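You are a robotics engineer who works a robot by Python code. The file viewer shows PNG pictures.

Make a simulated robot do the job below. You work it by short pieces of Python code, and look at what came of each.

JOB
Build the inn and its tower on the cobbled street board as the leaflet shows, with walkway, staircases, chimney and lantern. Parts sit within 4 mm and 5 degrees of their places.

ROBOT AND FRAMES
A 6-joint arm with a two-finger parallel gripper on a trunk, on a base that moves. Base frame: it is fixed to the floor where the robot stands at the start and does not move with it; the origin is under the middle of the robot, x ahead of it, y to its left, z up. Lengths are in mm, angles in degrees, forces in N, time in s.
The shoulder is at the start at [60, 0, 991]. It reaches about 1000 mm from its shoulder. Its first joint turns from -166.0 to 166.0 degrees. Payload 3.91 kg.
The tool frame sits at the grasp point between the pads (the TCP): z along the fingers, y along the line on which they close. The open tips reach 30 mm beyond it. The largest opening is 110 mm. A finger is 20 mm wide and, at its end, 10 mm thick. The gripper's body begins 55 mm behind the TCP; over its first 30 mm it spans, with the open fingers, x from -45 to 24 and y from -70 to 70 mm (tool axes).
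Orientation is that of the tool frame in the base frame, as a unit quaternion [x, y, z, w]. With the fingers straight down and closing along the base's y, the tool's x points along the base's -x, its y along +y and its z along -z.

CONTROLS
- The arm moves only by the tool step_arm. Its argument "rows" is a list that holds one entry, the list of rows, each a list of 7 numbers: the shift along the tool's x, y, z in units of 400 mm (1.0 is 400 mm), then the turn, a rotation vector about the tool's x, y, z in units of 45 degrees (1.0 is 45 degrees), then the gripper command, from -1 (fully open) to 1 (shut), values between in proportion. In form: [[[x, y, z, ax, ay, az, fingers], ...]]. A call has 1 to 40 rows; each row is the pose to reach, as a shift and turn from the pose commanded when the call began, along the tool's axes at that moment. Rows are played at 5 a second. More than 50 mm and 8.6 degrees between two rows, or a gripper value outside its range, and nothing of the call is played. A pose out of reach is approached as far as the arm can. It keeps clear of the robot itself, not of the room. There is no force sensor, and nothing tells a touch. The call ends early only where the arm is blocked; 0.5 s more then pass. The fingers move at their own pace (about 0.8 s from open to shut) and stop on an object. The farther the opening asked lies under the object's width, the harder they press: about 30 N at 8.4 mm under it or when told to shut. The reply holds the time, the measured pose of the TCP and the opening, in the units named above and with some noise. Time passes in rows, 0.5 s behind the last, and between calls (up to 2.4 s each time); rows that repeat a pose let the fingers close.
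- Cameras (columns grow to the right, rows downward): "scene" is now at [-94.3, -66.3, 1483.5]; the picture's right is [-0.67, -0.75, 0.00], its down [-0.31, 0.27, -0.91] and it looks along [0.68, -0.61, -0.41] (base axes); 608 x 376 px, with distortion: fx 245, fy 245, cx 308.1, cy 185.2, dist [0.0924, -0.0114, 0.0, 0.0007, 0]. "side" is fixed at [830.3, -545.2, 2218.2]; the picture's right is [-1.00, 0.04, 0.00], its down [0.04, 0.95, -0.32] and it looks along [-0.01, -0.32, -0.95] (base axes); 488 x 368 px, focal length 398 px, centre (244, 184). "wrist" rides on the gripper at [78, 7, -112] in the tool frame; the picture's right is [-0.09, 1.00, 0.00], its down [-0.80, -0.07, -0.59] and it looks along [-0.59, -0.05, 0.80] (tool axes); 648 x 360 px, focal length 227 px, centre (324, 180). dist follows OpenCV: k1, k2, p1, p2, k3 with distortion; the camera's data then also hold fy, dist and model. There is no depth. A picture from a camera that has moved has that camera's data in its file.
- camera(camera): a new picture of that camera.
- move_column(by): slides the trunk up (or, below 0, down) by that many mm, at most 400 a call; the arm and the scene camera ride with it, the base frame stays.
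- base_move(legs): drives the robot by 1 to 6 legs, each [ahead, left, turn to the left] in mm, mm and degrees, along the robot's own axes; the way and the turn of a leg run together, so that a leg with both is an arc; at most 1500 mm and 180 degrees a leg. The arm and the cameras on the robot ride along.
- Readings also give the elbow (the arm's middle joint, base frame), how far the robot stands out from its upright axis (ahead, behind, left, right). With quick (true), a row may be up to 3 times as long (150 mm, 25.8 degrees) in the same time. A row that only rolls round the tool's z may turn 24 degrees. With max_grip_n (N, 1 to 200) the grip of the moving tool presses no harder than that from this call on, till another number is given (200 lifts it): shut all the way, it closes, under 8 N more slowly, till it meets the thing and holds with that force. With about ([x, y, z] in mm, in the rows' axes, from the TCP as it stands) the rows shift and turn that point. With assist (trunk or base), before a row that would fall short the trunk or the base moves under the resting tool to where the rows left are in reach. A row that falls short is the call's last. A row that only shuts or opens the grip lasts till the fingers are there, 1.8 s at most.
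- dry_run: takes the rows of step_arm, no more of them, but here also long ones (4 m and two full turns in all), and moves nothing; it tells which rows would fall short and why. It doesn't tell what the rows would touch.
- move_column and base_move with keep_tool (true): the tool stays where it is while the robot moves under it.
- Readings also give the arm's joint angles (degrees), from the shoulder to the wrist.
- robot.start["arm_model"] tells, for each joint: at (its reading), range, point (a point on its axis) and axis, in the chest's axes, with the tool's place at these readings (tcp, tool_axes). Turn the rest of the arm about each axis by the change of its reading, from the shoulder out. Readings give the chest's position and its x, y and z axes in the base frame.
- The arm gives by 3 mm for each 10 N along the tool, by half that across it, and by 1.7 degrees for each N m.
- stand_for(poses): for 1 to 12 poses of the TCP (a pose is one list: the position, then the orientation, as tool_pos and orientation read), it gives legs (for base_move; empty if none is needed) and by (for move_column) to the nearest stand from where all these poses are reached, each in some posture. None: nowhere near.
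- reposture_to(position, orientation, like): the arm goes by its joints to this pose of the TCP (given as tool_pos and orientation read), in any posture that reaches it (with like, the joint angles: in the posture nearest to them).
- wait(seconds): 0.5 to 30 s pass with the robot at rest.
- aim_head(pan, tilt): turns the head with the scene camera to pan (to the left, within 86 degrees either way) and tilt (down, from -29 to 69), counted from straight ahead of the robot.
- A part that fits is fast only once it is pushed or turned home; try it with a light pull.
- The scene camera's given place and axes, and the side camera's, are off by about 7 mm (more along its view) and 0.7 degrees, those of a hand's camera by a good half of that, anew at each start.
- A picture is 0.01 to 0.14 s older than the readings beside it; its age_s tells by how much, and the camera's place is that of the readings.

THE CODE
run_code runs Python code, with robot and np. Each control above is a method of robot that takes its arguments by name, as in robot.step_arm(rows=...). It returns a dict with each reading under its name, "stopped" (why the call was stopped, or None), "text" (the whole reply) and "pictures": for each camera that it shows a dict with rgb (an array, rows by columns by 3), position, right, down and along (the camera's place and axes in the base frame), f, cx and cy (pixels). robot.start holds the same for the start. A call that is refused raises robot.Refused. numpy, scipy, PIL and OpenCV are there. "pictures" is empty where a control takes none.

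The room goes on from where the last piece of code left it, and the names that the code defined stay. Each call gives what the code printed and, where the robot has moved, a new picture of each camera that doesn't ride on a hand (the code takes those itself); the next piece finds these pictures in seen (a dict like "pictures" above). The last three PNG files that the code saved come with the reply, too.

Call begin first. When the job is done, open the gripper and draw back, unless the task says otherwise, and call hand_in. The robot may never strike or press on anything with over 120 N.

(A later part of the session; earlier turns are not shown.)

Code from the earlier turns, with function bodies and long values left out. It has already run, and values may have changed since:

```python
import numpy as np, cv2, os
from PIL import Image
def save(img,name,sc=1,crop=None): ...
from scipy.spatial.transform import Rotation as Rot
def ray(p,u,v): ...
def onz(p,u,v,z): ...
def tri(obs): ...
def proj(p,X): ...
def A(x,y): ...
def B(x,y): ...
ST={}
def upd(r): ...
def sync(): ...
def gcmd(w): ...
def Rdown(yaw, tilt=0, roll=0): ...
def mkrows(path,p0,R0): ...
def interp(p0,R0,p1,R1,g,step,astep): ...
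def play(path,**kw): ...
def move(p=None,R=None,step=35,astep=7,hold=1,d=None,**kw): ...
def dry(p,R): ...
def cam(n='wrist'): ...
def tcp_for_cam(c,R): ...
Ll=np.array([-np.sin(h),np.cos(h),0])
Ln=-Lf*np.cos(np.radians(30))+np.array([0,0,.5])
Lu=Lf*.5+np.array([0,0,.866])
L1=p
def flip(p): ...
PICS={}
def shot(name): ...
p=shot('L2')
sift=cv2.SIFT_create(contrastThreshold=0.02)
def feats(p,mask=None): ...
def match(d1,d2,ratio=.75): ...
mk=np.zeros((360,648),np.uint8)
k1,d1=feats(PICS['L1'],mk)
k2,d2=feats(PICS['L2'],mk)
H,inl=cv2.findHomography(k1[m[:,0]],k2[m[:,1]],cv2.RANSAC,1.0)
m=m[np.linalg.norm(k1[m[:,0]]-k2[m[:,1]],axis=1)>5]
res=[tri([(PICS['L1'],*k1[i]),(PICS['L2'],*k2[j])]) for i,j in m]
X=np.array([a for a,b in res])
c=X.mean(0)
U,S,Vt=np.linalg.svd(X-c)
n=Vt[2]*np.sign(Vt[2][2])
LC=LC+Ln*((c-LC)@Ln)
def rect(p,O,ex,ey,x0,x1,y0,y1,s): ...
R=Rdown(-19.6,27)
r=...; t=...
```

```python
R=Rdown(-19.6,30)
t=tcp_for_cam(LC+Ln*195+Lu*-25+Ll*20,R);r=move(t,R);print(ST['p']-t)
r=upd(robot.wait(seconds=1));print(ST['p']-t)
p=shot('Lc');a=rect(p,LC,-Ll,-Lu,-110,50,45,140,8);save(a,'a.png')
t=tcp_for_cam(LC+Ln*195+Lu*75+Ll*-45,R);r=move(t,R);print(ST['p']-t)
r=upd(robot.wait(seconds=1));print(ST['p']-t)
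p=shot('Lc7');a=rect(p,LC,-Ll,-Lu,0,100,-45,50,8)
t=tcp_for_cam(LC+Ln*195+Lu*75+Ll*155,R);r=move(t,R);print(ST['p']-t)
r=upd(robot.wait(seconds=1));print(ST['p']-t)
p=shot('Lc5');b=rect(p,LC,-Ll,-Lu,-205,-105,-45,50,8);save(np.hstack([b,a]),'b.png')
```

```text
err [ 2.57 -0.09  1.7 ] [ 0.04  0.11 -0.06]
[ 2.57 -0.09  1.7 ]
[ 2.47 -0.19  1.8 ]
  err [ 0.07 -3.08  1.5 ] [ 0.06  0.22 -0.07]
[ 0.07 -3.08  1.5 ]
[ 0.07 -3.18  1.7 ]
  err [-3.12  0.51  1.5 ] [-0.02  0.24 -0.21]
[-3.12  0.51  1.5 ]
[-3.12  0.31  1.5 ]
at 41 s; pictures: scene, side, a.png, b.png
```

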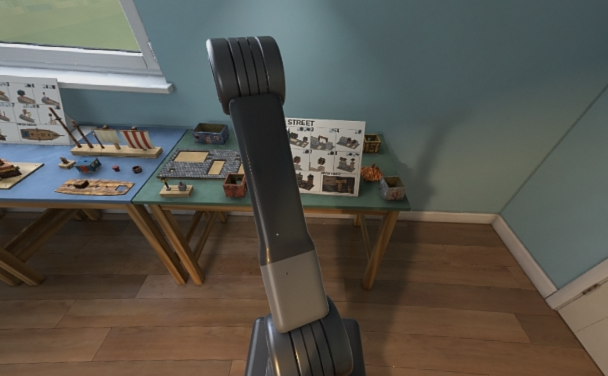

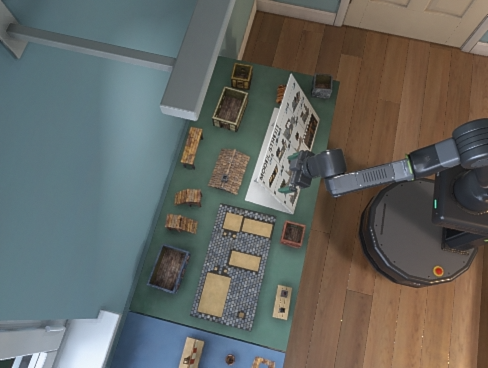

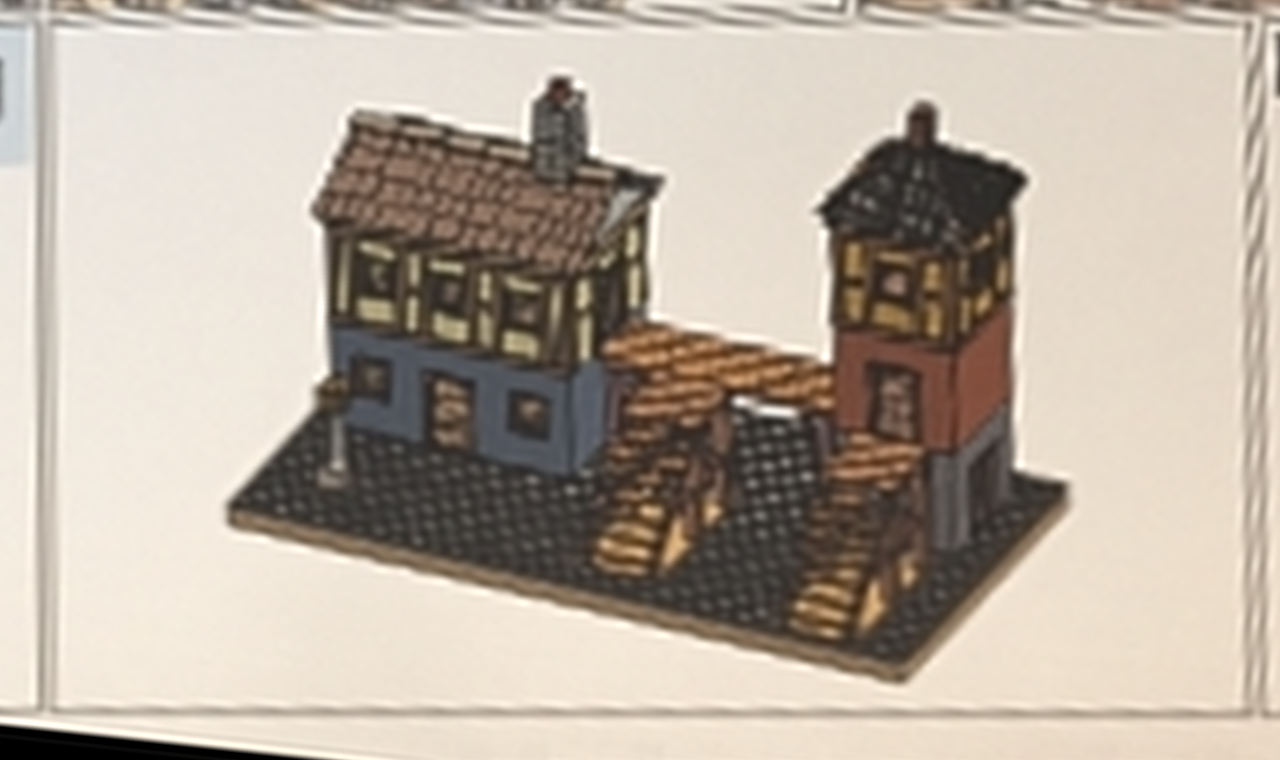

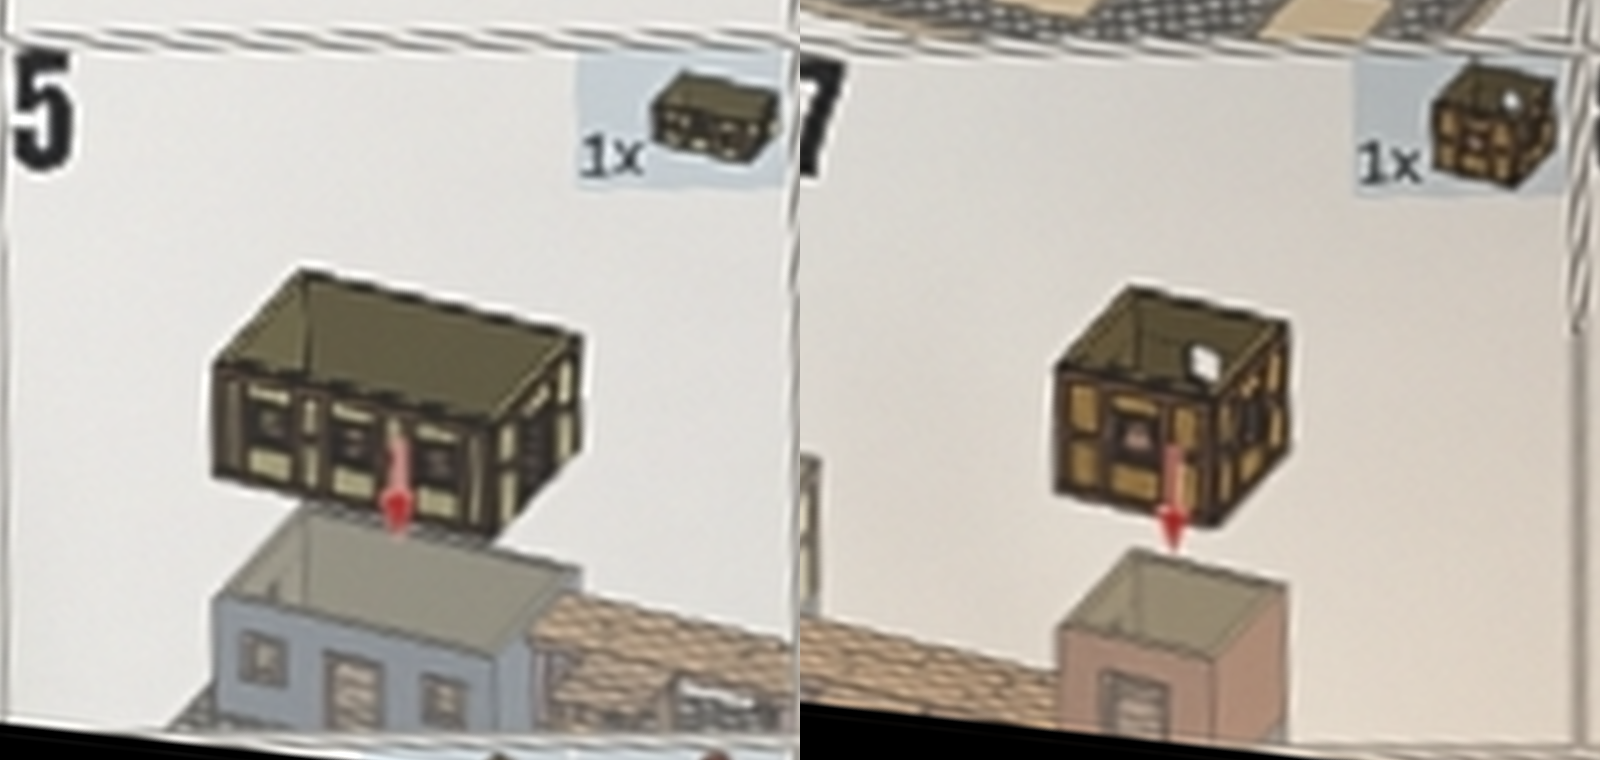

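```python
def shot(name):
    r=robot.camera(camera='wrist');p=flip(r['pictures']['wrist']);p['tp']=ST['p'].copy();p['tR']=ST['R'];p['w']=ST['w'];p['j']=ST['r']['joint angles']
    p['cp']=ST['cp'].copy();p['cR']=ST['cR'];p['base']=ST['r']['robot x, y, heading'];p['name']=name;PICS[name]=p;return p
def base(legs,**kw):
    r=upd(robot.base_move(legs=legs,**kw));sync();print('base',r['robot x, y, heading'],r['stopped'],r['tool_pos']);return r
move(d=Ln*80)
r=move([410,-1060,1130],Rdown(-15.5,0));print(r['joint angles'])
base([[0,390,0],[265,0,0]])
p=shot('S0');save(p['rgb'],'a.png',2.5)
```

```text
err [0.7 0.5 3.6] [-0.02 -0.11 -0.01]
[-8.7, 18.9, 0.0, 75.3, 0.0, 85.6, 8.5]
base [282.6, -609.6, -15.2] None [776.8, -737.6, 1133.5]
at 48 s; pictures: scene, side, a.png
```

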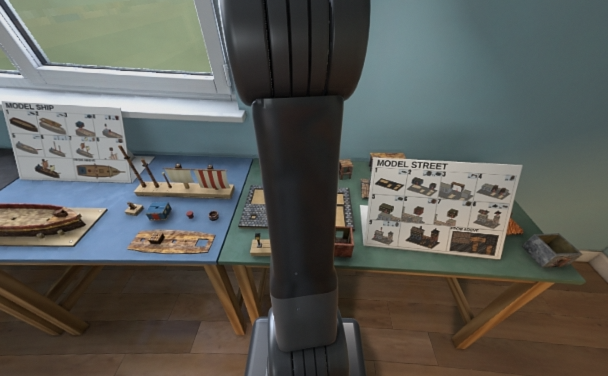

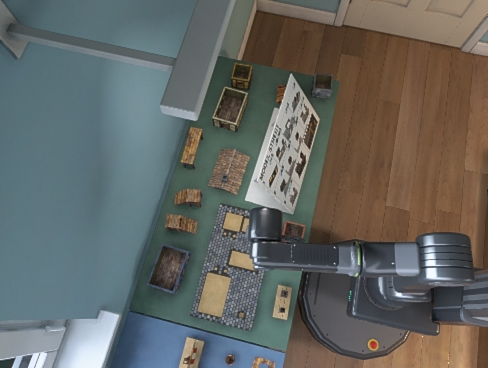

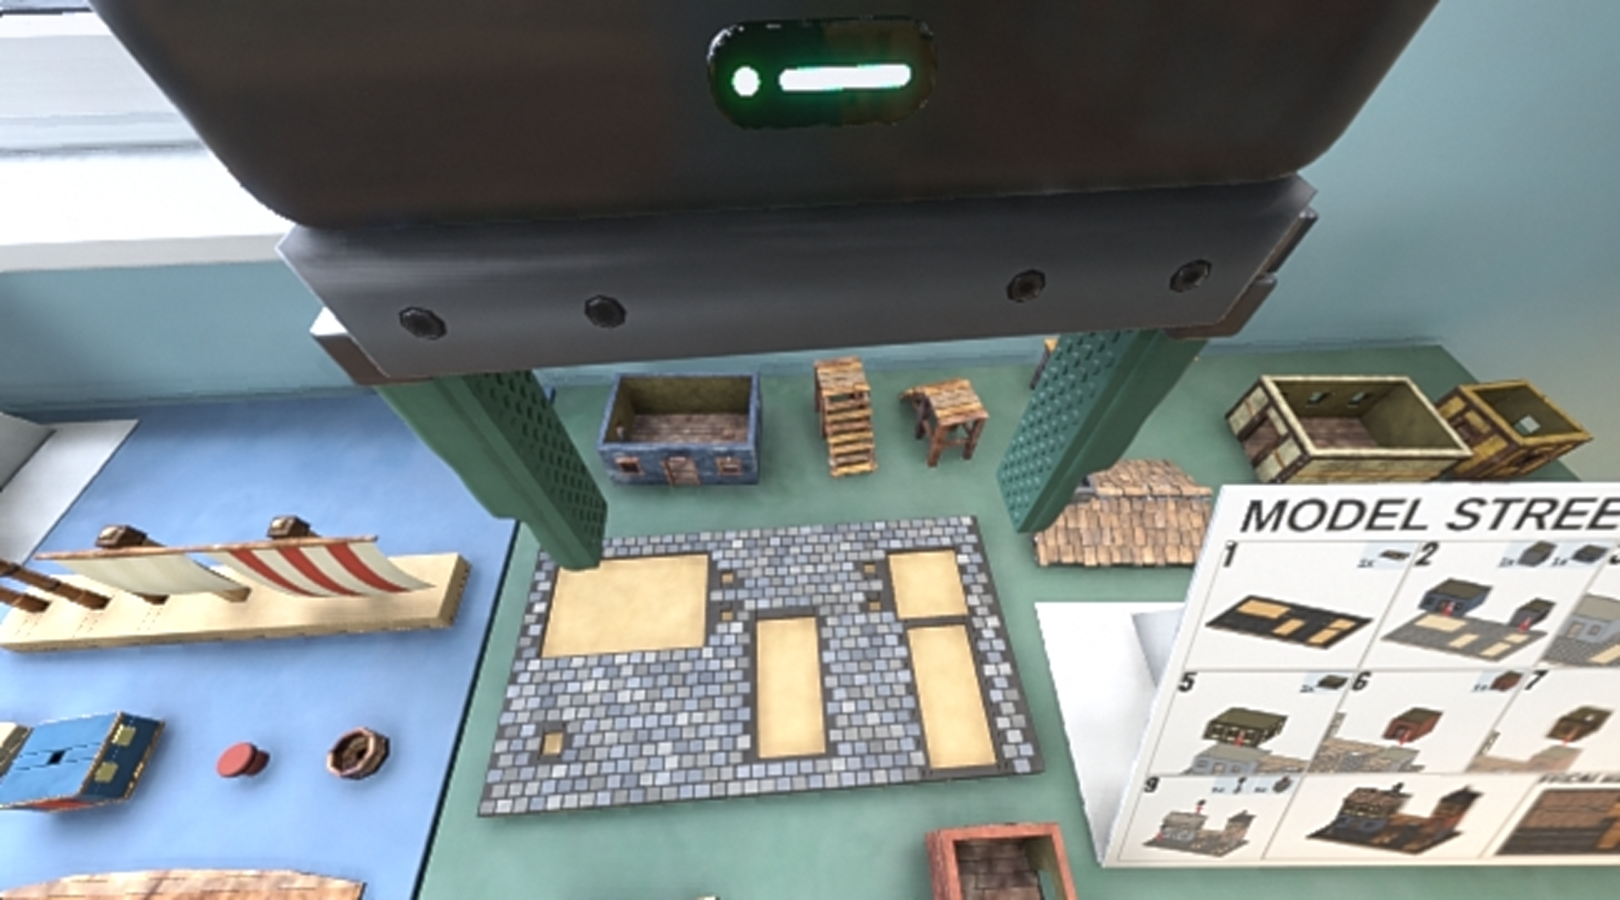

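```python
def W(a,b,z):
    # rough table frame: a to the right, b inward, from the board's near left corner
    h=np.radians(-15.5);return np.array([806,-495,0])+a*np.array([np.sin(h),-np.cos(h),0])+b*np.array([np.cos(h),np.sin(h),0])+np.array([0,0,z])
def iW(P):
    h=np.radians(-15.5);d=np.array(P)-np.array([806,-495,0]);return np.array([d@np.array([np.sin(h),-np.cos(h),0]),d@np.array([np.cos(h),np.sin(h),0]),d[2]])
sd=cam('side');print(proj(sd,ST['p']+[0,0,205]),proj(sd,ST['p']))
save(sd['rgb'],'c.png',5,(220,170,420,320))
print(iW([770,-958,995]),iW([631,-907,735]),iW(ST['p']))
views=[(200,60,980,0,0,0),(80,60,900,0,0,0),(80,170,870,0,0,0),(200,170,870,0,0,0),(300,170,870,0,0,0),(300,70,900,0,0,0),(200,20,900,0,15,0),(200,200,900,0,-20,0),(150,150,900,40,0,0),(150,150,900,-40,0,0),(120,120,900,-80,0,0),(200,150,920,0,0,15),(200,150,920,0,0,-15)]
for i,(a,b,z,yw,tl,rl) in enumerate(views):
    R=Rdown(-15.5+yw,tl,rl);t=W(a,b,z);d=dry(t,R)
    if 'every' not in d: print(i,d);continue
    r=move(t,R,hold=2);shot(f'B{i}');print(i,ST['p']-t,r['joint angles'])
save(PICS['B2']['rgb'],'a.png',2.5);save(PICS['B4']['rgb'],'b.png',2.5)
```

```text
[[264.42 225.45]] [[260.78 241.65]]
[455.78  89.04 995.  ] [443.78 -58.53 735.  ] [ 241.58   36.69 1133.5 ]
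0 [ 0.43  0.86 -1.4 ] [-13.6, 30.2, 0.0, 86.0, -0.2, 63.7, 14.0]
  err [-0.94  0.42 -3.4 ] [-0.24 -0.08 -0.01]
1 [-0.94  0.42 -3.4 ] [-26.8, 39.7, 0.0, 86.1, -0.3, 54.2, 27.4]
2 [ 0.06  0.62 -0.4 ] [-22.0, 52.9, 0.0, 65.6, -0.2, 61.4, 22.5]
3 [ 0.53 -0.84 -1.2 ] [-10.8, 50.6, 0.0, 70.3, -0.1, 58.9, 11.2]
  err [ 2.05  0.12 -2.4 ] [-0.13 -0.1   0.1 ]
4 [ 2.05  0.12 -2.4 ] [-1.1, 50.6, 0.0, 70.2, -0.1, 58.9, 1.5]
5 [-0.88  0.3  -2.1 ] [-1.4, 37.9, 0.0, 89.3, -0.1, 52.6, 1.9]
6 [-1.22  0.67 -0.1 ] [-16.7, 29.1, 0.0, 108.7, -9.5, 27.9, 25.1]
7 [ 0.22 -1.13  2.1 ] [-9.1, 60.9, 0.0, 44.6, 3.1, 93.9, 9.2]
8 [ 0.14 -1.47 -0.6 ] [-16.0, 46.5, 0.0, 72.4, -0.2, 60.9, -23.5]
9 [-0.36 -0.67 -1.4 ] [-16.1, 46.9, 0.0, 72.0, -0.2, 61.2, 56.5]
  err [-0.97 -3.   -0.9 ] [-0.16  0.01  0.23]
10 [-0.97 -3.   -0.9 ] [-19.8, 44.3, 0.0, 76.9, -0.2, 58.7, 100.1]
11 [-0.9  -1.59 -1.5 ] [-5.5, 44.4, 0.0, 70.8, 16.5, 64.1, -1.3]
12 [-1.2  -1.59 -1.1 ] [-16.0, 45.9, 0.0, 74.1, -16.1, 64.9, 24.1]
at 70 s; pictures: scene, side, c.png, a.png, b.png
```

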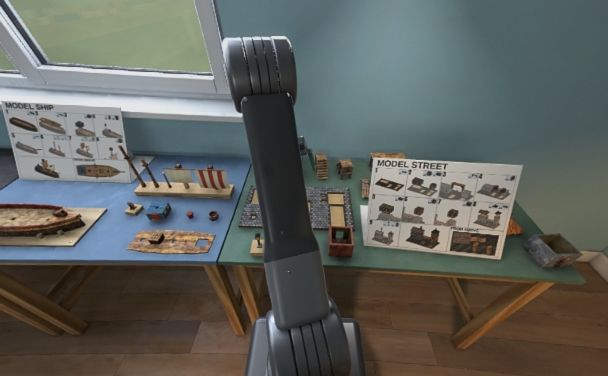

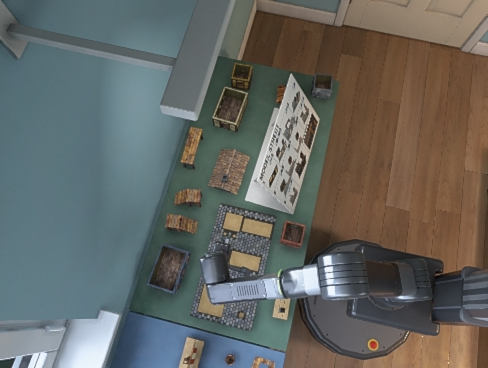

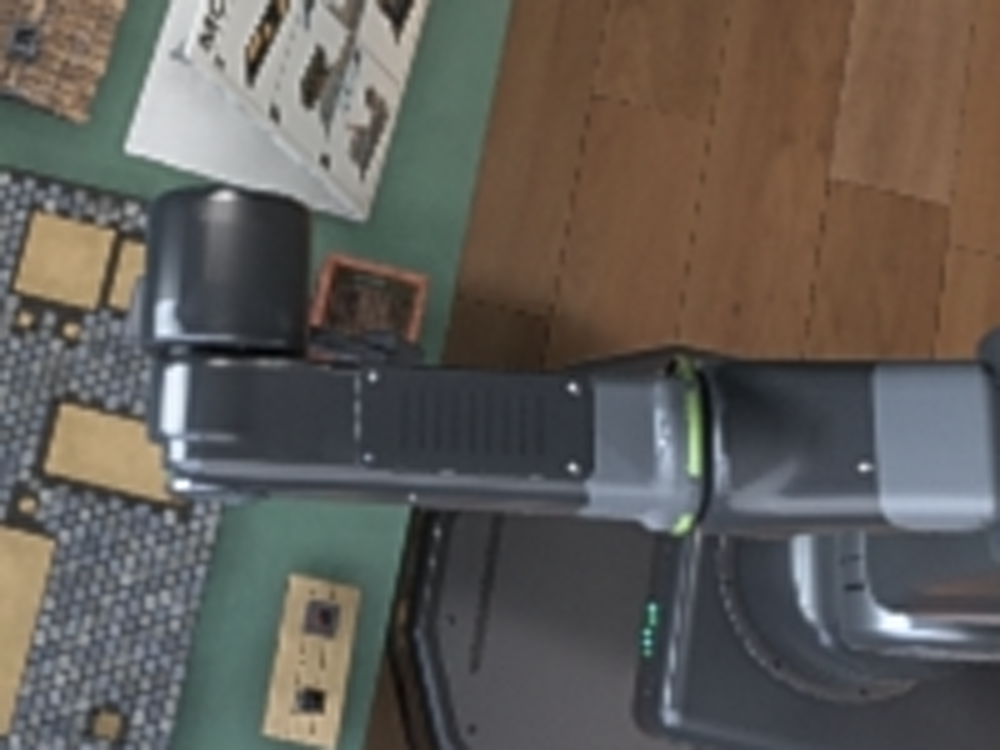

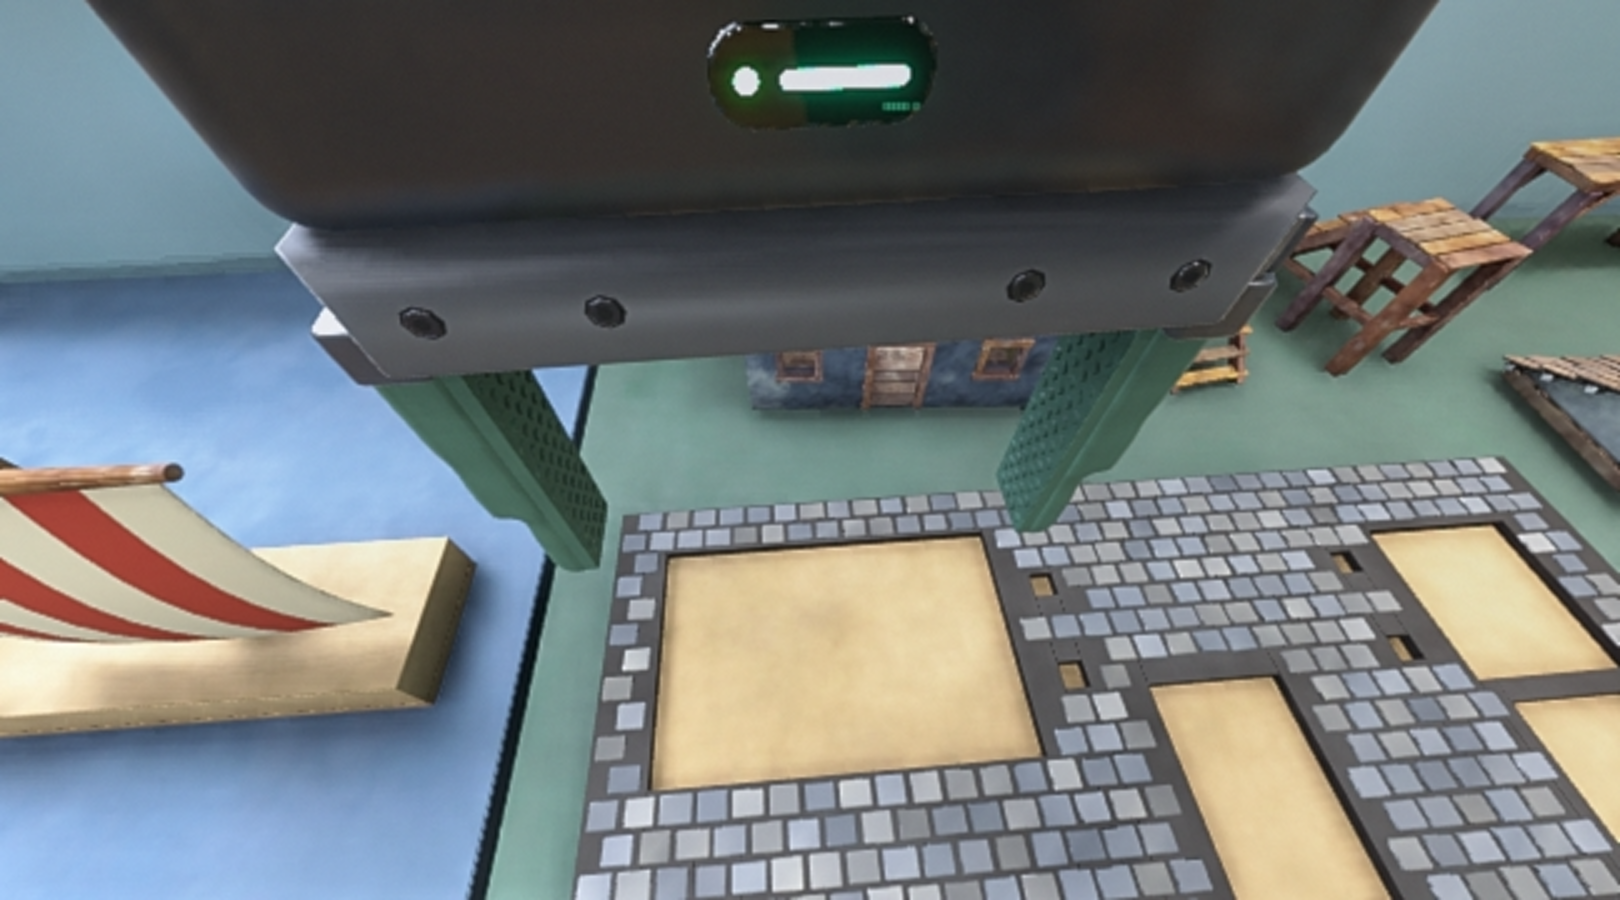

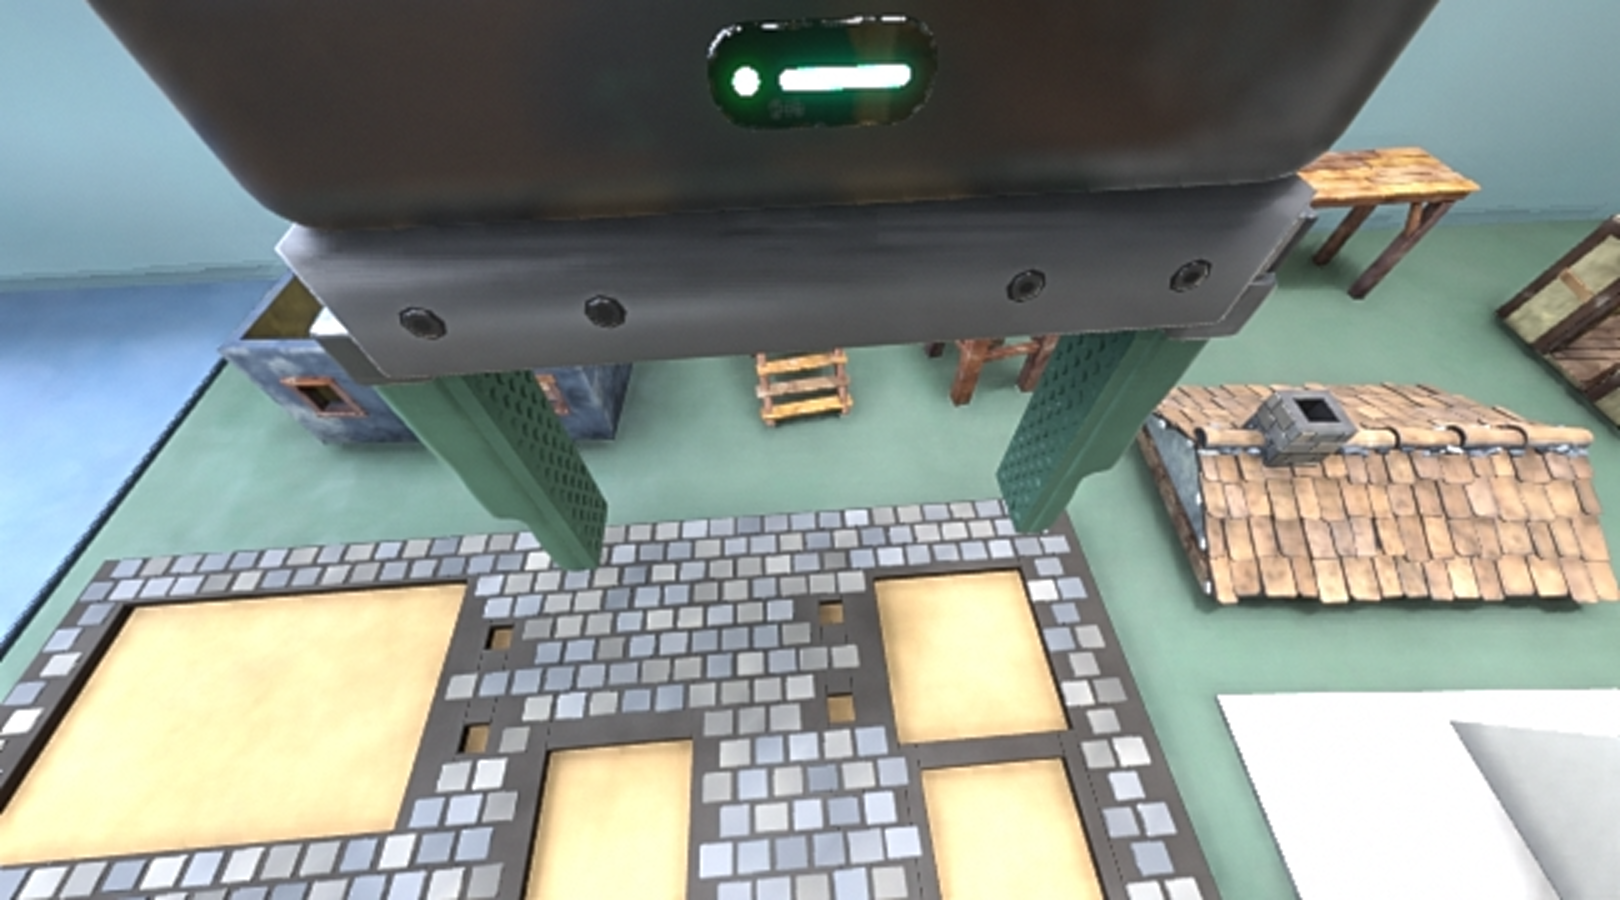

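```python
from scipy.optimize import least_squares
poly=np.array([(80,0),(250,200),(290,228),(272,248),(312,315),(310,340),(355,388),(378,388),(490,520),(520,524),(560,572),(602,572),(610,505),(535,372),(1055,338),(995,470),(1012,534),(1050,534),(1090,478),(1118,470),(1208,340),(1243,335),(1280,285),(1322,212),(1316,185),(1305,170),(1445,0)])/2.5
GM=np.full((360,648),255,np.uint8);cv2.fillPoly(GM,[poly.round().astype(np.int32)],0);GM=cv2.erode(GM,np.ones((5,5),np.uint8))
GM[:2]=0;GM[-2:]=0;GM[:,:2]=0;GM[:,-2:]=0
O0=W(0,0,0);EA=W(1,0,0)-O0;EB=W(0,1,0)-O0
def rectm(p,O,ex,ey,x0,x1,y0,y1,s,mask=GM):
    xs=np.arange(x0,x1,1/s);ys=np.arange(y0,y1,1/s);gx,gy=np.meshgrid(xs,ys)
    P=O+gx.reshape(-1,1)*ex+gy.reshape(-1,1)*ey
    uv=proj(p,P).astype(np.float32);mx=uv[:,0].reshape(gx.shape);my=uv[:,1].reshape(gx.shape)
    dep=((P-p['position'])@p['along']).reshape(gx.shape)
    m=cv2.remap(mask,mx,my,cv2.INTER_NEAREST);m[dep<10]=0
    return cv2.remap(p['rgb'],mx,my,cv2.INTER_CUBIC),m
names=[f'B{i}' for i in range(13)]+['S0']
RI={n:rectm(PICS[n],O0+[0,0,748],EA,-EB,-30,450,-260,30,2) for n in names}
save(np.vstack([np.hstack([RI[n][0] for n in ('B0','B2')]),np.hstack([RI[n][0] for n in ('B5','B10')])]),'a.png')
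```

```text
at 70 s; pictures: a.png
```

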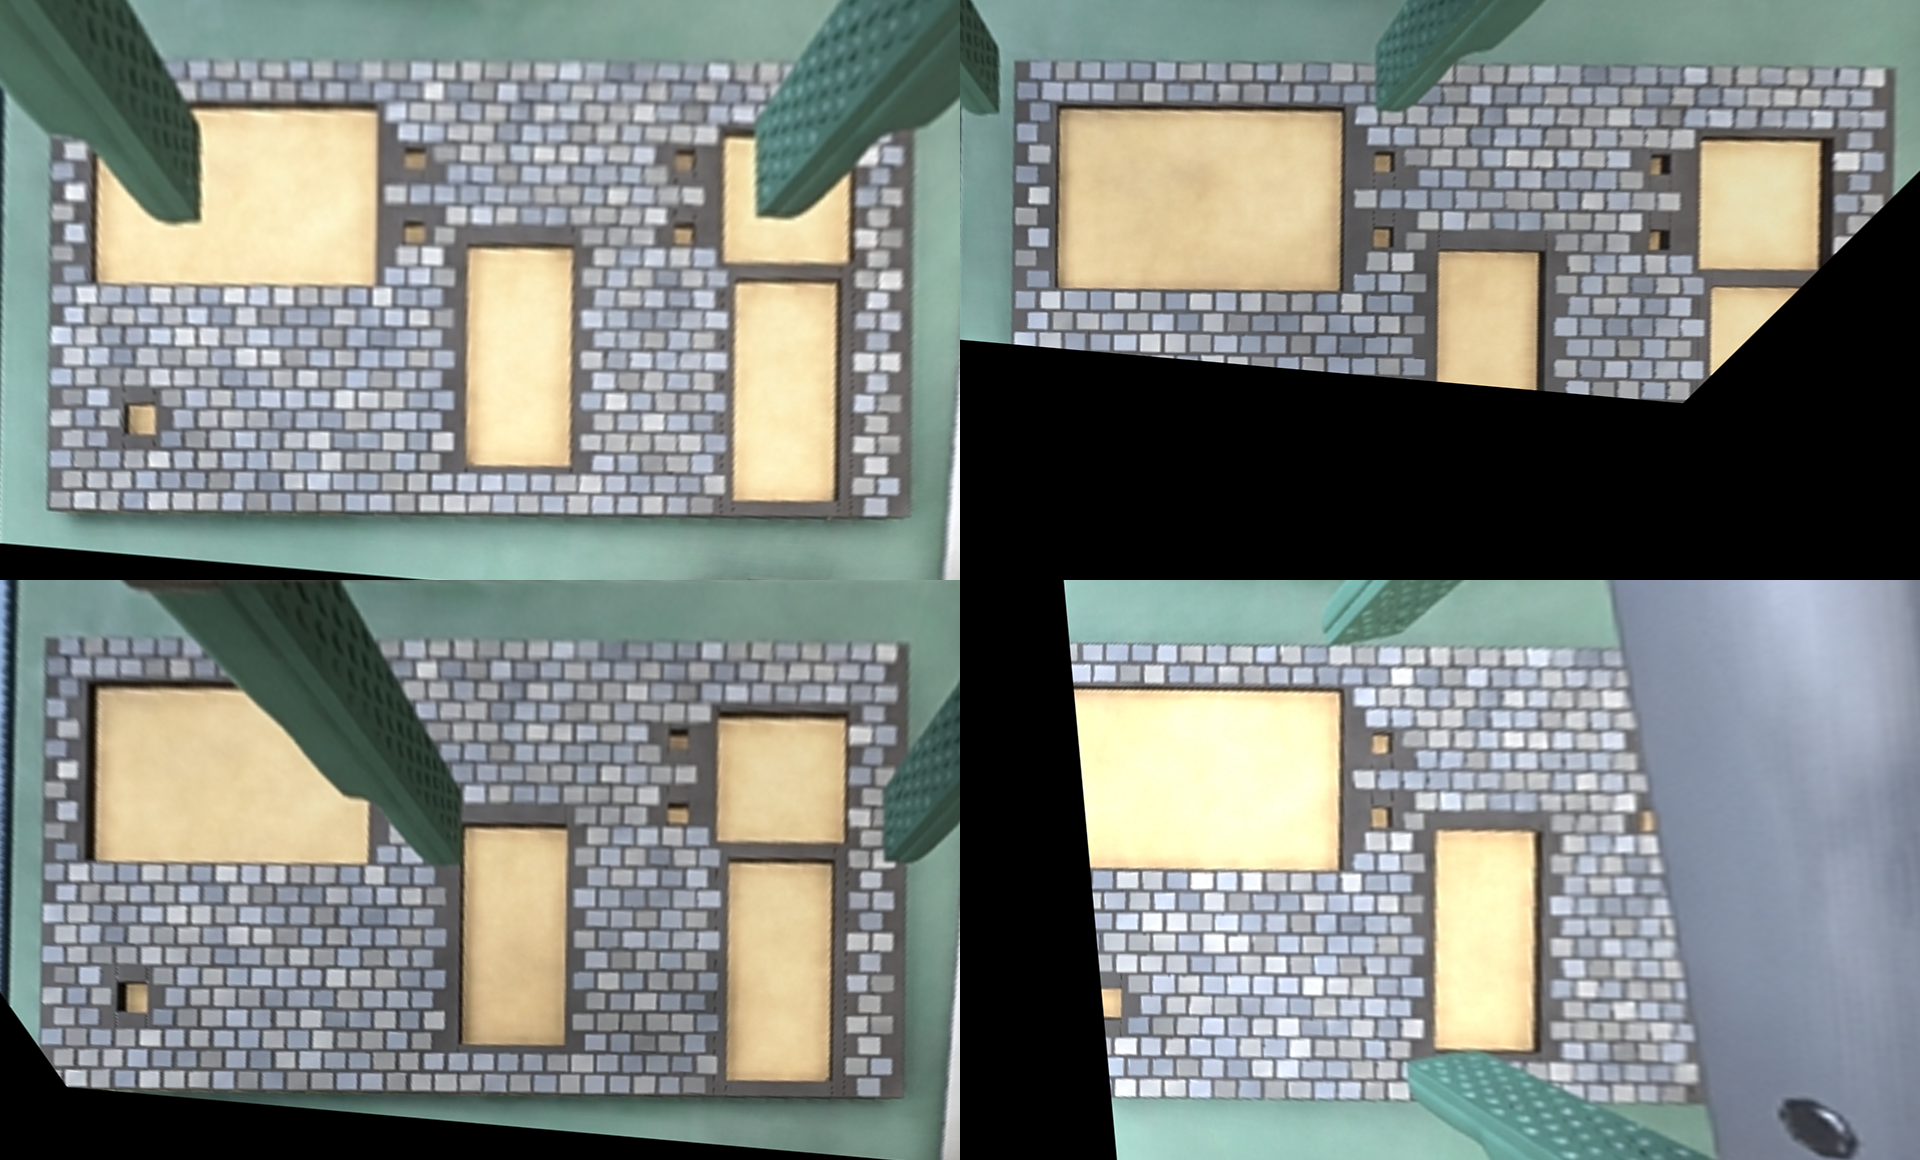

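```python
import scipy.sparse as sp
def gray(a): return cv2.cvtColor(a,cv2.COLOR_RGB2GRAY).astype(np.float32)
def ncc(T,I):
    r=cv2.matchTemplate(I,T,cv2.TM_CCOEFF_NORMED);y,x=np.unravel_index(r.argmax(),r.shape)
    if not(0<x<r.shape[1]-1 and 0<y<r.shape[0]-1): return None
    dx=(r[y,x-1]-r[y,x+1])/(2*(r[y,x-1]-2*r[y,x]+r[y,x+1]));dy=(r[y-1,x]-r[y+1,x])/(2*(r[y-1,x]-2*r[y,x]+r[y+1,x]))
    return x+dx-(r.shape[1]-1)/2,y+dy-(r.shape[0]-1)/2,r[y,x]
def cobble(a,b,m=11):
    if not(-5+m<a<425-m and 3+m<b<228-m):return False
    for a0,a1,b0,b1 in [(15,165,114,212),(200,262,22,142),(328,400,5,197),(28,52,37,62),(170,188,130,188),(303,322,130,188)]:
        if a0-m<a<a1+m and b0-m<b<b1+m:return False
    return True
G={n:gray(RI[n][0]) for n in names}
pts=[];obs=[];hw=22;sr=14
for a in np.arange(8,420,9):
  for b in np.arange(15,220,9):
    if not cobble(a,b,8):continue
    x=int((a+30)*2);y=int((260-b)*2);P=W(a,b,748)
    vis=[n for n in names if RI[n][1][y-hw-4:y+hw+5,x-hw-4:x+hw+5].min()>0]
    if len(vis)<3:continue
    ref=min(vis,key=lambda n:np.linalg.norm(PICS[n]['position']-P))
    T=G[ref][y-hw:y+hw+1,x-hw:x+hw+1];o=[]
    for n in vis:
        q=ncc(T,G[n][y-hw-sr:y+hw+sr+1,x-hw-sr:x+hw+sr+1])
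        if q and q[2]>.8:o.append((names.index(n),len(pts),*proj(PICS[n],W(a+q[0]/2,b-q[1]/2,748))[0]))
    if len(o)>=3: obs+=o;pts.append(P[:2])
obs=np.array(obs);pts=np.array(pts);print(len(pts),len(obs),np.bincount(obs[:,0].astype(int)))
# nominal hand-eye
hp=[];hR=[]
for n in names:
    p=PICS[n];hp.append(p['tR'].inv().apply(p['position']-p['tp']));hR.append((p['tR'].inv()*Rot.from_matrix(np.stack([p['right'],p['down'],p['along']],1))).as_quat())
HP0=np.mean(hp,0);HR0=Rot.from_quat(hR).mean();print(HP0,np.std(hp,0),HR0.as_matrix())
vi=obs[:,0].astype(int);pi=obs[:,1].astype(int);nv=len(names)
CP=np.array([PICS[n]['position'] for n in names]);CR=Rot.from_matrix([np.stack([PICS[n]['right'],PICS[n]['down'],PICS[n]['along']],1) for n in names])
def f(x):
    c=x[:nv*6].reshape(nv,6);it=x[nv*6:nv*6+4];P=np.c_[x[nv*6+4:].reshape(-1,2),np.full(len(pts),748.)]
    R=CR*Rot.from_rotvec(c[:,3:],degrees=True);C=CP+c[:,:3]
    q=R[vi].inv().apply(P[pi]-C[vi]);xy=q[:,:2]/q[:,2:]
    uv=xy*(1+it[3]*(xy**2).sum(1,keepdims=True))*(226.8+it[0])+[323+it[1],179+it[2]]
    return np.r_[((uv-obs[:,2:])/.15).ravel(),(c/[5,5,5,1,1,1]).ravel(),it/[5,5,5,.1]]
x0=np.r_[np.zeros(nv*6+4),pts.ravel()]
S=sp.lil_matrix((len(obs)*2+nv*6+4,len(x0)))
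for k in range(len(obs)):
    S[2*k:2*k+2,vi[k]*6:vi[k]*6+6]=1;S[2*k:2*k+2,nv*6:nv*6+4]=1;S[2*k:2*k+2,nv*6+4+2*pi[k]:nv*6+6+2*pi[k]]=1
for k in range(nv*6+4):S[2*len(obs)+k,k]=1
from scipy.optimize._numdiff import approx_derivative,group_columns
grp=group_columns(S)
def gn(f,x,S,grp,it=12,k=2.):
    for i in range(it):
        r=f(x);J=approx_derivative(f,x,sparsity=(S,grp),method='3-point');w=1/(1+(r/k)**2) if i>2 else 1/np.sqrt(1+(r/k)**2)
        H=(J.T@sp.diags(w)@J).toarray();x=x-np.linalg.solve(H+1e-6*np.eye(len(x)),J.T@(w*r))
    return x
xs=gn(f,x0,S,grp);r=f(xs)[:len(obs)*2]*.15;print('med px',np.median(np.abs(r)),np.mean(np.abs(r)>.5));print(xs[:nv*6].reshape(nv,6));print(xs[nv*6:nv*6+4].tolist())
```

```text
410 3155 [394 250  90 141 118 272 273 234 240 127 225 206 197 388]
[  79.03    7.31 -111.08] [0.62 0.59 0.74] [[ 0.09  0.8  -0.59]
 [-1.    0.07 -0.05]
 [-0.    0.59  0.8 ]]
med px 0.02620334181870021 0.060697305863708396
[[-1.85 -1.   -0.44 -0.07 -0.17  0.24]
 [-1.85  3.12 -1.66  0.04 -0.36  0.1 ]
 [ 5.39 11.17 -1.93  0.39  2.48  0.01]
 [ 0.22 -2.31 -3.68  0.1  -0.25  0.19]
 [ 0.31 -3.96 -2.39  0.07 -0.29  0.14]
 [-3.68 -3.88 -1.96  0.08 -0.26  0.1 ]
 [-3.84 -0.49 -2.65 -0.01 -0.2   0.2 ]
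 [ 1.36 -1.45 -2.05 -0.13 -0.13  0.1 ]
 [ 1.5  -0.33 -2.   -0.01 -0.12  0.08]
 [ 9.97  8.69 -5.02  0.34  1.76 -1.26]
 [ 1.14  5.21 -2.51  0.2  -0.13  0.11]
 [ 0.23 -1.09 -3.58  0.03 -0.25  0.23]
 [ 0.27 -1.3  -0.41  0.   -0.21  0.08]
 [-4.23 -1.97  4.92  0.07 -0.19  0.15]]
[-0.4286754812695635, 0.5711548952621377, 0.1785318876164413, -0.0011539314559564186]
at 70 s; pictures: none, as the robot has not moved
```

```python
FW,CXW,CYW=226.8,323.5,179.5
def withpose(p,C,R):
    q=dict(p);M=R.as_matrix();q.update(position=np.array(C),right=M[:,0],down=M[:,1],along=M[:,2],f=FW,cx=CXW,cy=CYW);return q
def camR(p): return Rot.from_matrix(np.stack([p['right'],p['down'],p['along']],1))
c=xs[:nv*6].reshape(nv,6).copy();c[2]=[0,2,-2.5,.05,-.22,.15];c[9]=[0,1,-2.5,.05,-.22,.15]
def rematch(c):
    global obs,pts,vi,pi,Q,S,grp,x0
    Q={n:withpose(PICS[n],CP[i]+c[i,:3],CR[i]*Rot.from_rotvec(c[i,3:],degrees=True)) for i,n in enumerate(names)}
    RI={n:rectm(Q[n],O0+[0,0,748],EA,-EB,-30,450,-260,30,2) for n in names};G={n:gray(RI[n][0]) for n in names}
    pts=[];obs=[];hw=20;sr=8
    for a in np.arange(8,420,9):
      for b in np.arange(15,220,9):
        if not cobble(a,b,8):continue
        x=int((a+30)*2);y=int((260-b)*2);P=W(a,b,748)
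        vis=[n for n in names if RI[n][1][y-hw-4:y+hw+5,x-hw-4:x+hw+5].min()>0]
        if len(vis)<3:continue
        ref='S0' if 0 else min(vis,key=lambda n:np.linalg.norm(Q[n]['position']-P))
        T=G[ref][y-hw:y+hw+1,x-hw:x+hw+1];o=[]
        for n in vis:
            q=ncc(T,G[n][y-hw-sr:y+hw+sr+1,x-hw-sr:x+hw+sr+1])
            if q and q[2]>.75:o.append((names.index(n),len(pts),*proj(Q[n],W(a+q[0]/2,b-q[1]/2,748))[0]))
        if len(o)>=3: obs+=o;pts.append(P[:2])
    obs=np.array(obs);pts=np.array(pts);print(len(pts),len(obs),np.bincount(obs[:,0].astype(int)))
    vi=obs[:,0].astype(int);pi=obs[:,1].astype(int)
    x0=np.r_[c.ravel(),0,.5,.5,0,pts.ravel()]
    S=sp.lil_matrix((len(obs)*2+nv*6+4,len(x0)))
    for k in range(len(obs)):
        S[2*k:2*k+2,vi[k]*6:vi[k]*6+6]=1;S[2*k:2*k+2,nv*6:nv*6+4]=1;S[2*k:2*k+2,nv*6+4+2*pi[k]:nv*6+6+2*pi[k]]=1
    for k in range(nv*6+4):S[2*len(obs)+k,k]=1
    grp=group_columns(S)
for k in range(2):
    rematch(c);xs=gn(f,x0,S,grp,8);c=xs[:nv*6].reshape(nv,6).copy()
r=f(xs)[:len(obs)*2]*.15;print('med px',np.median(np.abs(r)),np.mean(np.abs(r)>.5));print(c);print(xs[nv*6:nv*6+4].tolist())
OC=CP+c[:,:3];OR=CR*Rot.from_rotvec(c[:,3:],degrees=True)
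def hefit(TP,TR,idx):
    def g(x,full=False):
        Rw=Rot.from_rotvec(x[0:3],degrees=True);cc=W(200,100,748)
        C=Rw.apply((OC-cc)*(1+x[12]/100))+cc+x[3:6];R=Rw*OR
        e=C-(TP+TR.apply(HP0+x[6:9]));ea=(R*(TR*HR0*Rot.from_rotvec(x[9:12],degrees=True)).inv()).as_rotvec(degrees=True)
        if full:return e,ea
        return np.r_[e[idx].ravel(),ea[idx].ravel()/.12,x[6:9]/4,x[:2]/.2]
    s_=least_squares(g,np.zeros(13));e,ea=g(s_.x,True);print(s_.x,'\n rms',e[idx].std(0),ea[idx].std(0));return s_.x,e,ea
idx=np.arange(13)
for key in [('tp','tR'),('cp','cR')]:
    print(key);x_,e,ea=hefit(np.array([PICS[n][key[0]] for n in names]),Rot.concatenate([PICS[n][key[1]] for n in names]),idx);print(np.c_[e,ea])
TR=CR*HR0.inv();print('cam');x_,e,ea=hefit(CP-TR.apply(HP0),TR,idx);print(np.c_[e,ea])
```

```text
410 3658 [394 302 169 140 118 368 383 230 241 216 281 205 202 409]
410 3652 [394 302 160 140 118 369 383 231 244 215 279 205 202 410]
med px 0.021084792378047723 0.0
[[-1.52 -0.39 -0.13 -0.1  -0.18  0.28]
 [-1.44  3.85 -1.43  0.03 -0.33  0.16]
 [ 3.21  2.47 -3.68 -0.1  -0.22  0.16]
 [ 0.81 -1.72 -3.54  0.05 -0.21  0.24]
 [ 0.74 -3.47 -2.29  0.02 -0.3   0.19]
 [-3.31 -3.19 -1.82  0.06 -0.25  0.15]
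 [-3.51  0.09 -2.47 -0.05 -0.22  0.24]
 [ 2.13 -1.1  -1.76 -0.22 -0.14  0.16]
 [ 2.02  0.03 -1.66 -0.08 -0.12  0.12]
 [ 1.45  2.02 -2.4  -0.12 -0.33  0.17]
 [ 1.2   5.15 -1.68 -0.03 -0.24  0.23]
 [ 0.68 -0.56 -3.27 -0.01 -0.23  0.27]
 [ 0.6  -0.78 -0.22 -0.03 -0.22  0.14]
 [-3.78 -1.37  5.4   0.01 -0.19  0.19]]
[-0.06575987875876567, 0.46102236391953966, 0.35594207256274235, -0.0002535516701735678]
('tp', 'tR')
[ 0.03 -0.01  0.02 -0.7  -0.57  9.15 -1.25 -1.66  1.51 -0.05 -0.26  0.2  -3.32] 
 rms [0.42 0.38 0.62] [0.08 0.08 0.04]
[[ 0.6  -0.31 -0.52 -0.06 -0.    0.05]
 [-0.19  0.18  0.97 -0.05  0.01  0.01]
 [-0.22  0.33 -0.73 -0.05  0.1  -0.06]
 [ 0.13 -0.04  0.51  0.15 -0.01  0.03]
 [-0.85  0.17  1.03  0.06 -0.16 -0.03]
 [-0.38 -0.4  -0.12  0.08 -0.06  0.04]
 [-0.03 -0.72 -0.2   0.   -0.04  0.06]
 [ 0.    0.08 -0.75  0.05  0.04 -0.07]
 [-0.44  0.12  0.55 -0.14  0.06  0.04]
 [ 0.44 -0.54 -0.45  0.09  0.15  0.  ]
 [-0.1   0.65 -0.79 -0.01  0.03  0.03]
 [ 0.36  0.44  0.11  0.03 -0.12 -0.06]
 [ 0.67  0.03  0.38 -0.13 -0.05 -0.05]
 [-0.22 -1.55 -1.99 -0.03 -0.07  0.1 ]]
('cp', 'cR')
[ 0.07  0.08 -0.17  0.02  0.63 11.17 -1.86 -0.47  1.46  0.04 -0.07  0.26 -3.59] 
 rms [0.75 0.91 1.  ] [0.07 0.1  0.08]
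[[ 1.65  1.09 -0.85 -0.01  0.04  0.01]
 [-0.32  0.99 -1.15 -0.11  0.06 -0.03]
 [ 0.13  0.72  0.08  0.01  0.14  0.01]
 [ 0.52 -0.29  0.31  0.08 -0.07 -0.01]
 [ 0.96  0.85 -0.21  0.11 -0.12  0.04]
 [-1.23  1.07 -1.14  0.01 -0.12 -0.  ]
 [-0.54  0.78  0.85  0.09 -0.08 -0.1 ]
 [ 0.07 -0.63  2.54  0.01  0.07 -0.01]
 [ 0.36 -1.47  0.95 -0.08  0.03 -0.  ]
 [ 0.1  -0.25 -0.86  0.01  0.18  0.04]
 [-1.03 -0.81 -0.63 -0.07 -0.    0.23]
 [-0.07 -0.75 -0.32  0.05  0.05  0.02]
 [-0.6  -1.3   0.43 -0.05 -0.16 -0.11]
 [ 0.83 -1.16 -1.13  0.15  0.06  0.07]]
cam
[ 0.01  0.04  0.   -1.43 -0.71  7.02 -0.71 -1.86  2.97 -0.08 -0.23  0.19 -3.04] 
 rms [0.45 0.36 0.64] [0.05 0.08 0.06]
[[ 0.53 -0.38 -0.48  0.03  0.05 -0.1 ]
 [-0.37  0.23  0.77  0.03 -0.09  0.08]
 [ 0.89 -0.22 -0.65 -0.    0.07  0.02]
 [-0.52 -0.74 -0.52 -0.02 -0.09 -0.05]
 [ 0.24  0.52  0.74  0.03 -0.08  0.05]
 [-0.68 -0.05  0.36 -0.04 -0.09  0.05]
 [-0.17 -0.23  0.17  0.03 -0.   -0.04]
 [-0.33  0.22 -0.37 -0.03  0.2  -0.  ]
 [-0.31  0.45  0.39 -0.11 -0.01 -0.01]
 [ 0.6  -0.3  -0.3   0.09 -0.    0.08]
 [ 0.18  0.3   0.41 -0.04  0.01 -0.03]
 [ 0.03  0.33 -1.36  0.04 -0.03 -0.08]
 [-0.1  -0.12  0.82 -0.04  0.01  0.05]
 [-0.55 -0.26  0.24 -0.04 -0.03 -0.02]]
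at 70 s; pictures: none, as the robot has not moved
```

```python
xh,_,_=hefit(np.array([PICS[n]['tp'] for n in names]),Rot.concatenate([PICS[n]['tR'] for n in names]),idx)
HP=HP0+xh[6:9];HR=HR0*Rot.from_rotvec(xh[9:12],degrees=True);print(HP)
def toolcam(p): return withpose(p,HP,HR)
def grip(w,n=5,**kw):
    g=gcmd(w) if w>0 else 1.0
    return play([(ST['cp'].copy(),ST['cR'],g)]*n,**kw)
def view(p,name,sc=3,crop=None,lines=(),dots=(),grid=0,ret=False):
    img=p['rgb'];x0,y0,x1,y1=crop if crop is not None else (0,0,img.shape[1],img.shape[0])
    x0=int(max(0,x0));y0=int(max(0,y0));x1=int(min(img.shape[1],x1));y1=int(min(img.shape[0],y1))
    im=cv2.resize(img[y0:y1,x0:x1],None,fx=sc,fy=sc,interpolation=cv2.INTER_CUBIC)
    def T(P): return (proj(p,P)-[x0,y0]+.5)*sc-.5
    for L in lines:
        col=(255,0,255)
        if isinstance(L,tuple):L,col=L
        cv2.polylines(im,[(T(np.array(L,float))*16).round().astype(np.int32)],False,col,1,cv2.LINE_AA,4)
    for P in dots:
        u=T(np.array(P,float))[0];cv2.circle(im,tuple((u*16).round().astype(int)),32,(255,0,0),-1,cv2.LINE_AA,4)
    if grid:
        for u in range((x0//grid+1)*grid,x1,grid):
            X=int((u-x0+.5)*sc);cv2.line(im,(X,0),(X,8),(255,255,0),1);cv2.putText(im,str(u),(X-12,20),0,.4,(255,255,0),1)
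        for v in range((y0//grid+1)*grid,y1,grid):
            Y=int((v-y0+.5)*sc);cv2.line(im,(0,Y),(8,Y),(255,255,0),1);cv2.putText(im,str(v),(10,Y+4),0,.4,(255,255,0),1)
    if ret:return im
    Image.fromarray(im).save(name)
def fing(w):
    L=[]
    for s_ in (1,-1):
        y=s_*w/2;y2=s_*(w/2+10)
        L+=[[[10,y,-55],[10,y,30],[-10,y,30],[-10,y,-55]],[[10,y,30],[10,y2,30],[10,y2,0]]]
    return L
move(W(90,110,900),Rdown(-15.5))
ims=[]
for w in (110,40):
    r=grip(w);p=shot(f'F{w}');print(r['gripper_width'])
    ims.append(view(toolcam(p),None,6,(170,130,470,245),fing(r['gripper_width']),ret=True))
grip(110)
save(np.vstack(ims),'a.png')
```

```text
[ 0.03 -0.01  0.02 -0.7  -0.57  9.15 -1.25 -1.66  1.51 -0.05 -0.26  0.2  -3.32] 
 rms [0.42 0.38 0.62] [0.08 0.08 0.04]
[  77.77    5.66 -109.57]
110.0
40.6
at 76 s; pictures: scene, side, a.png
```

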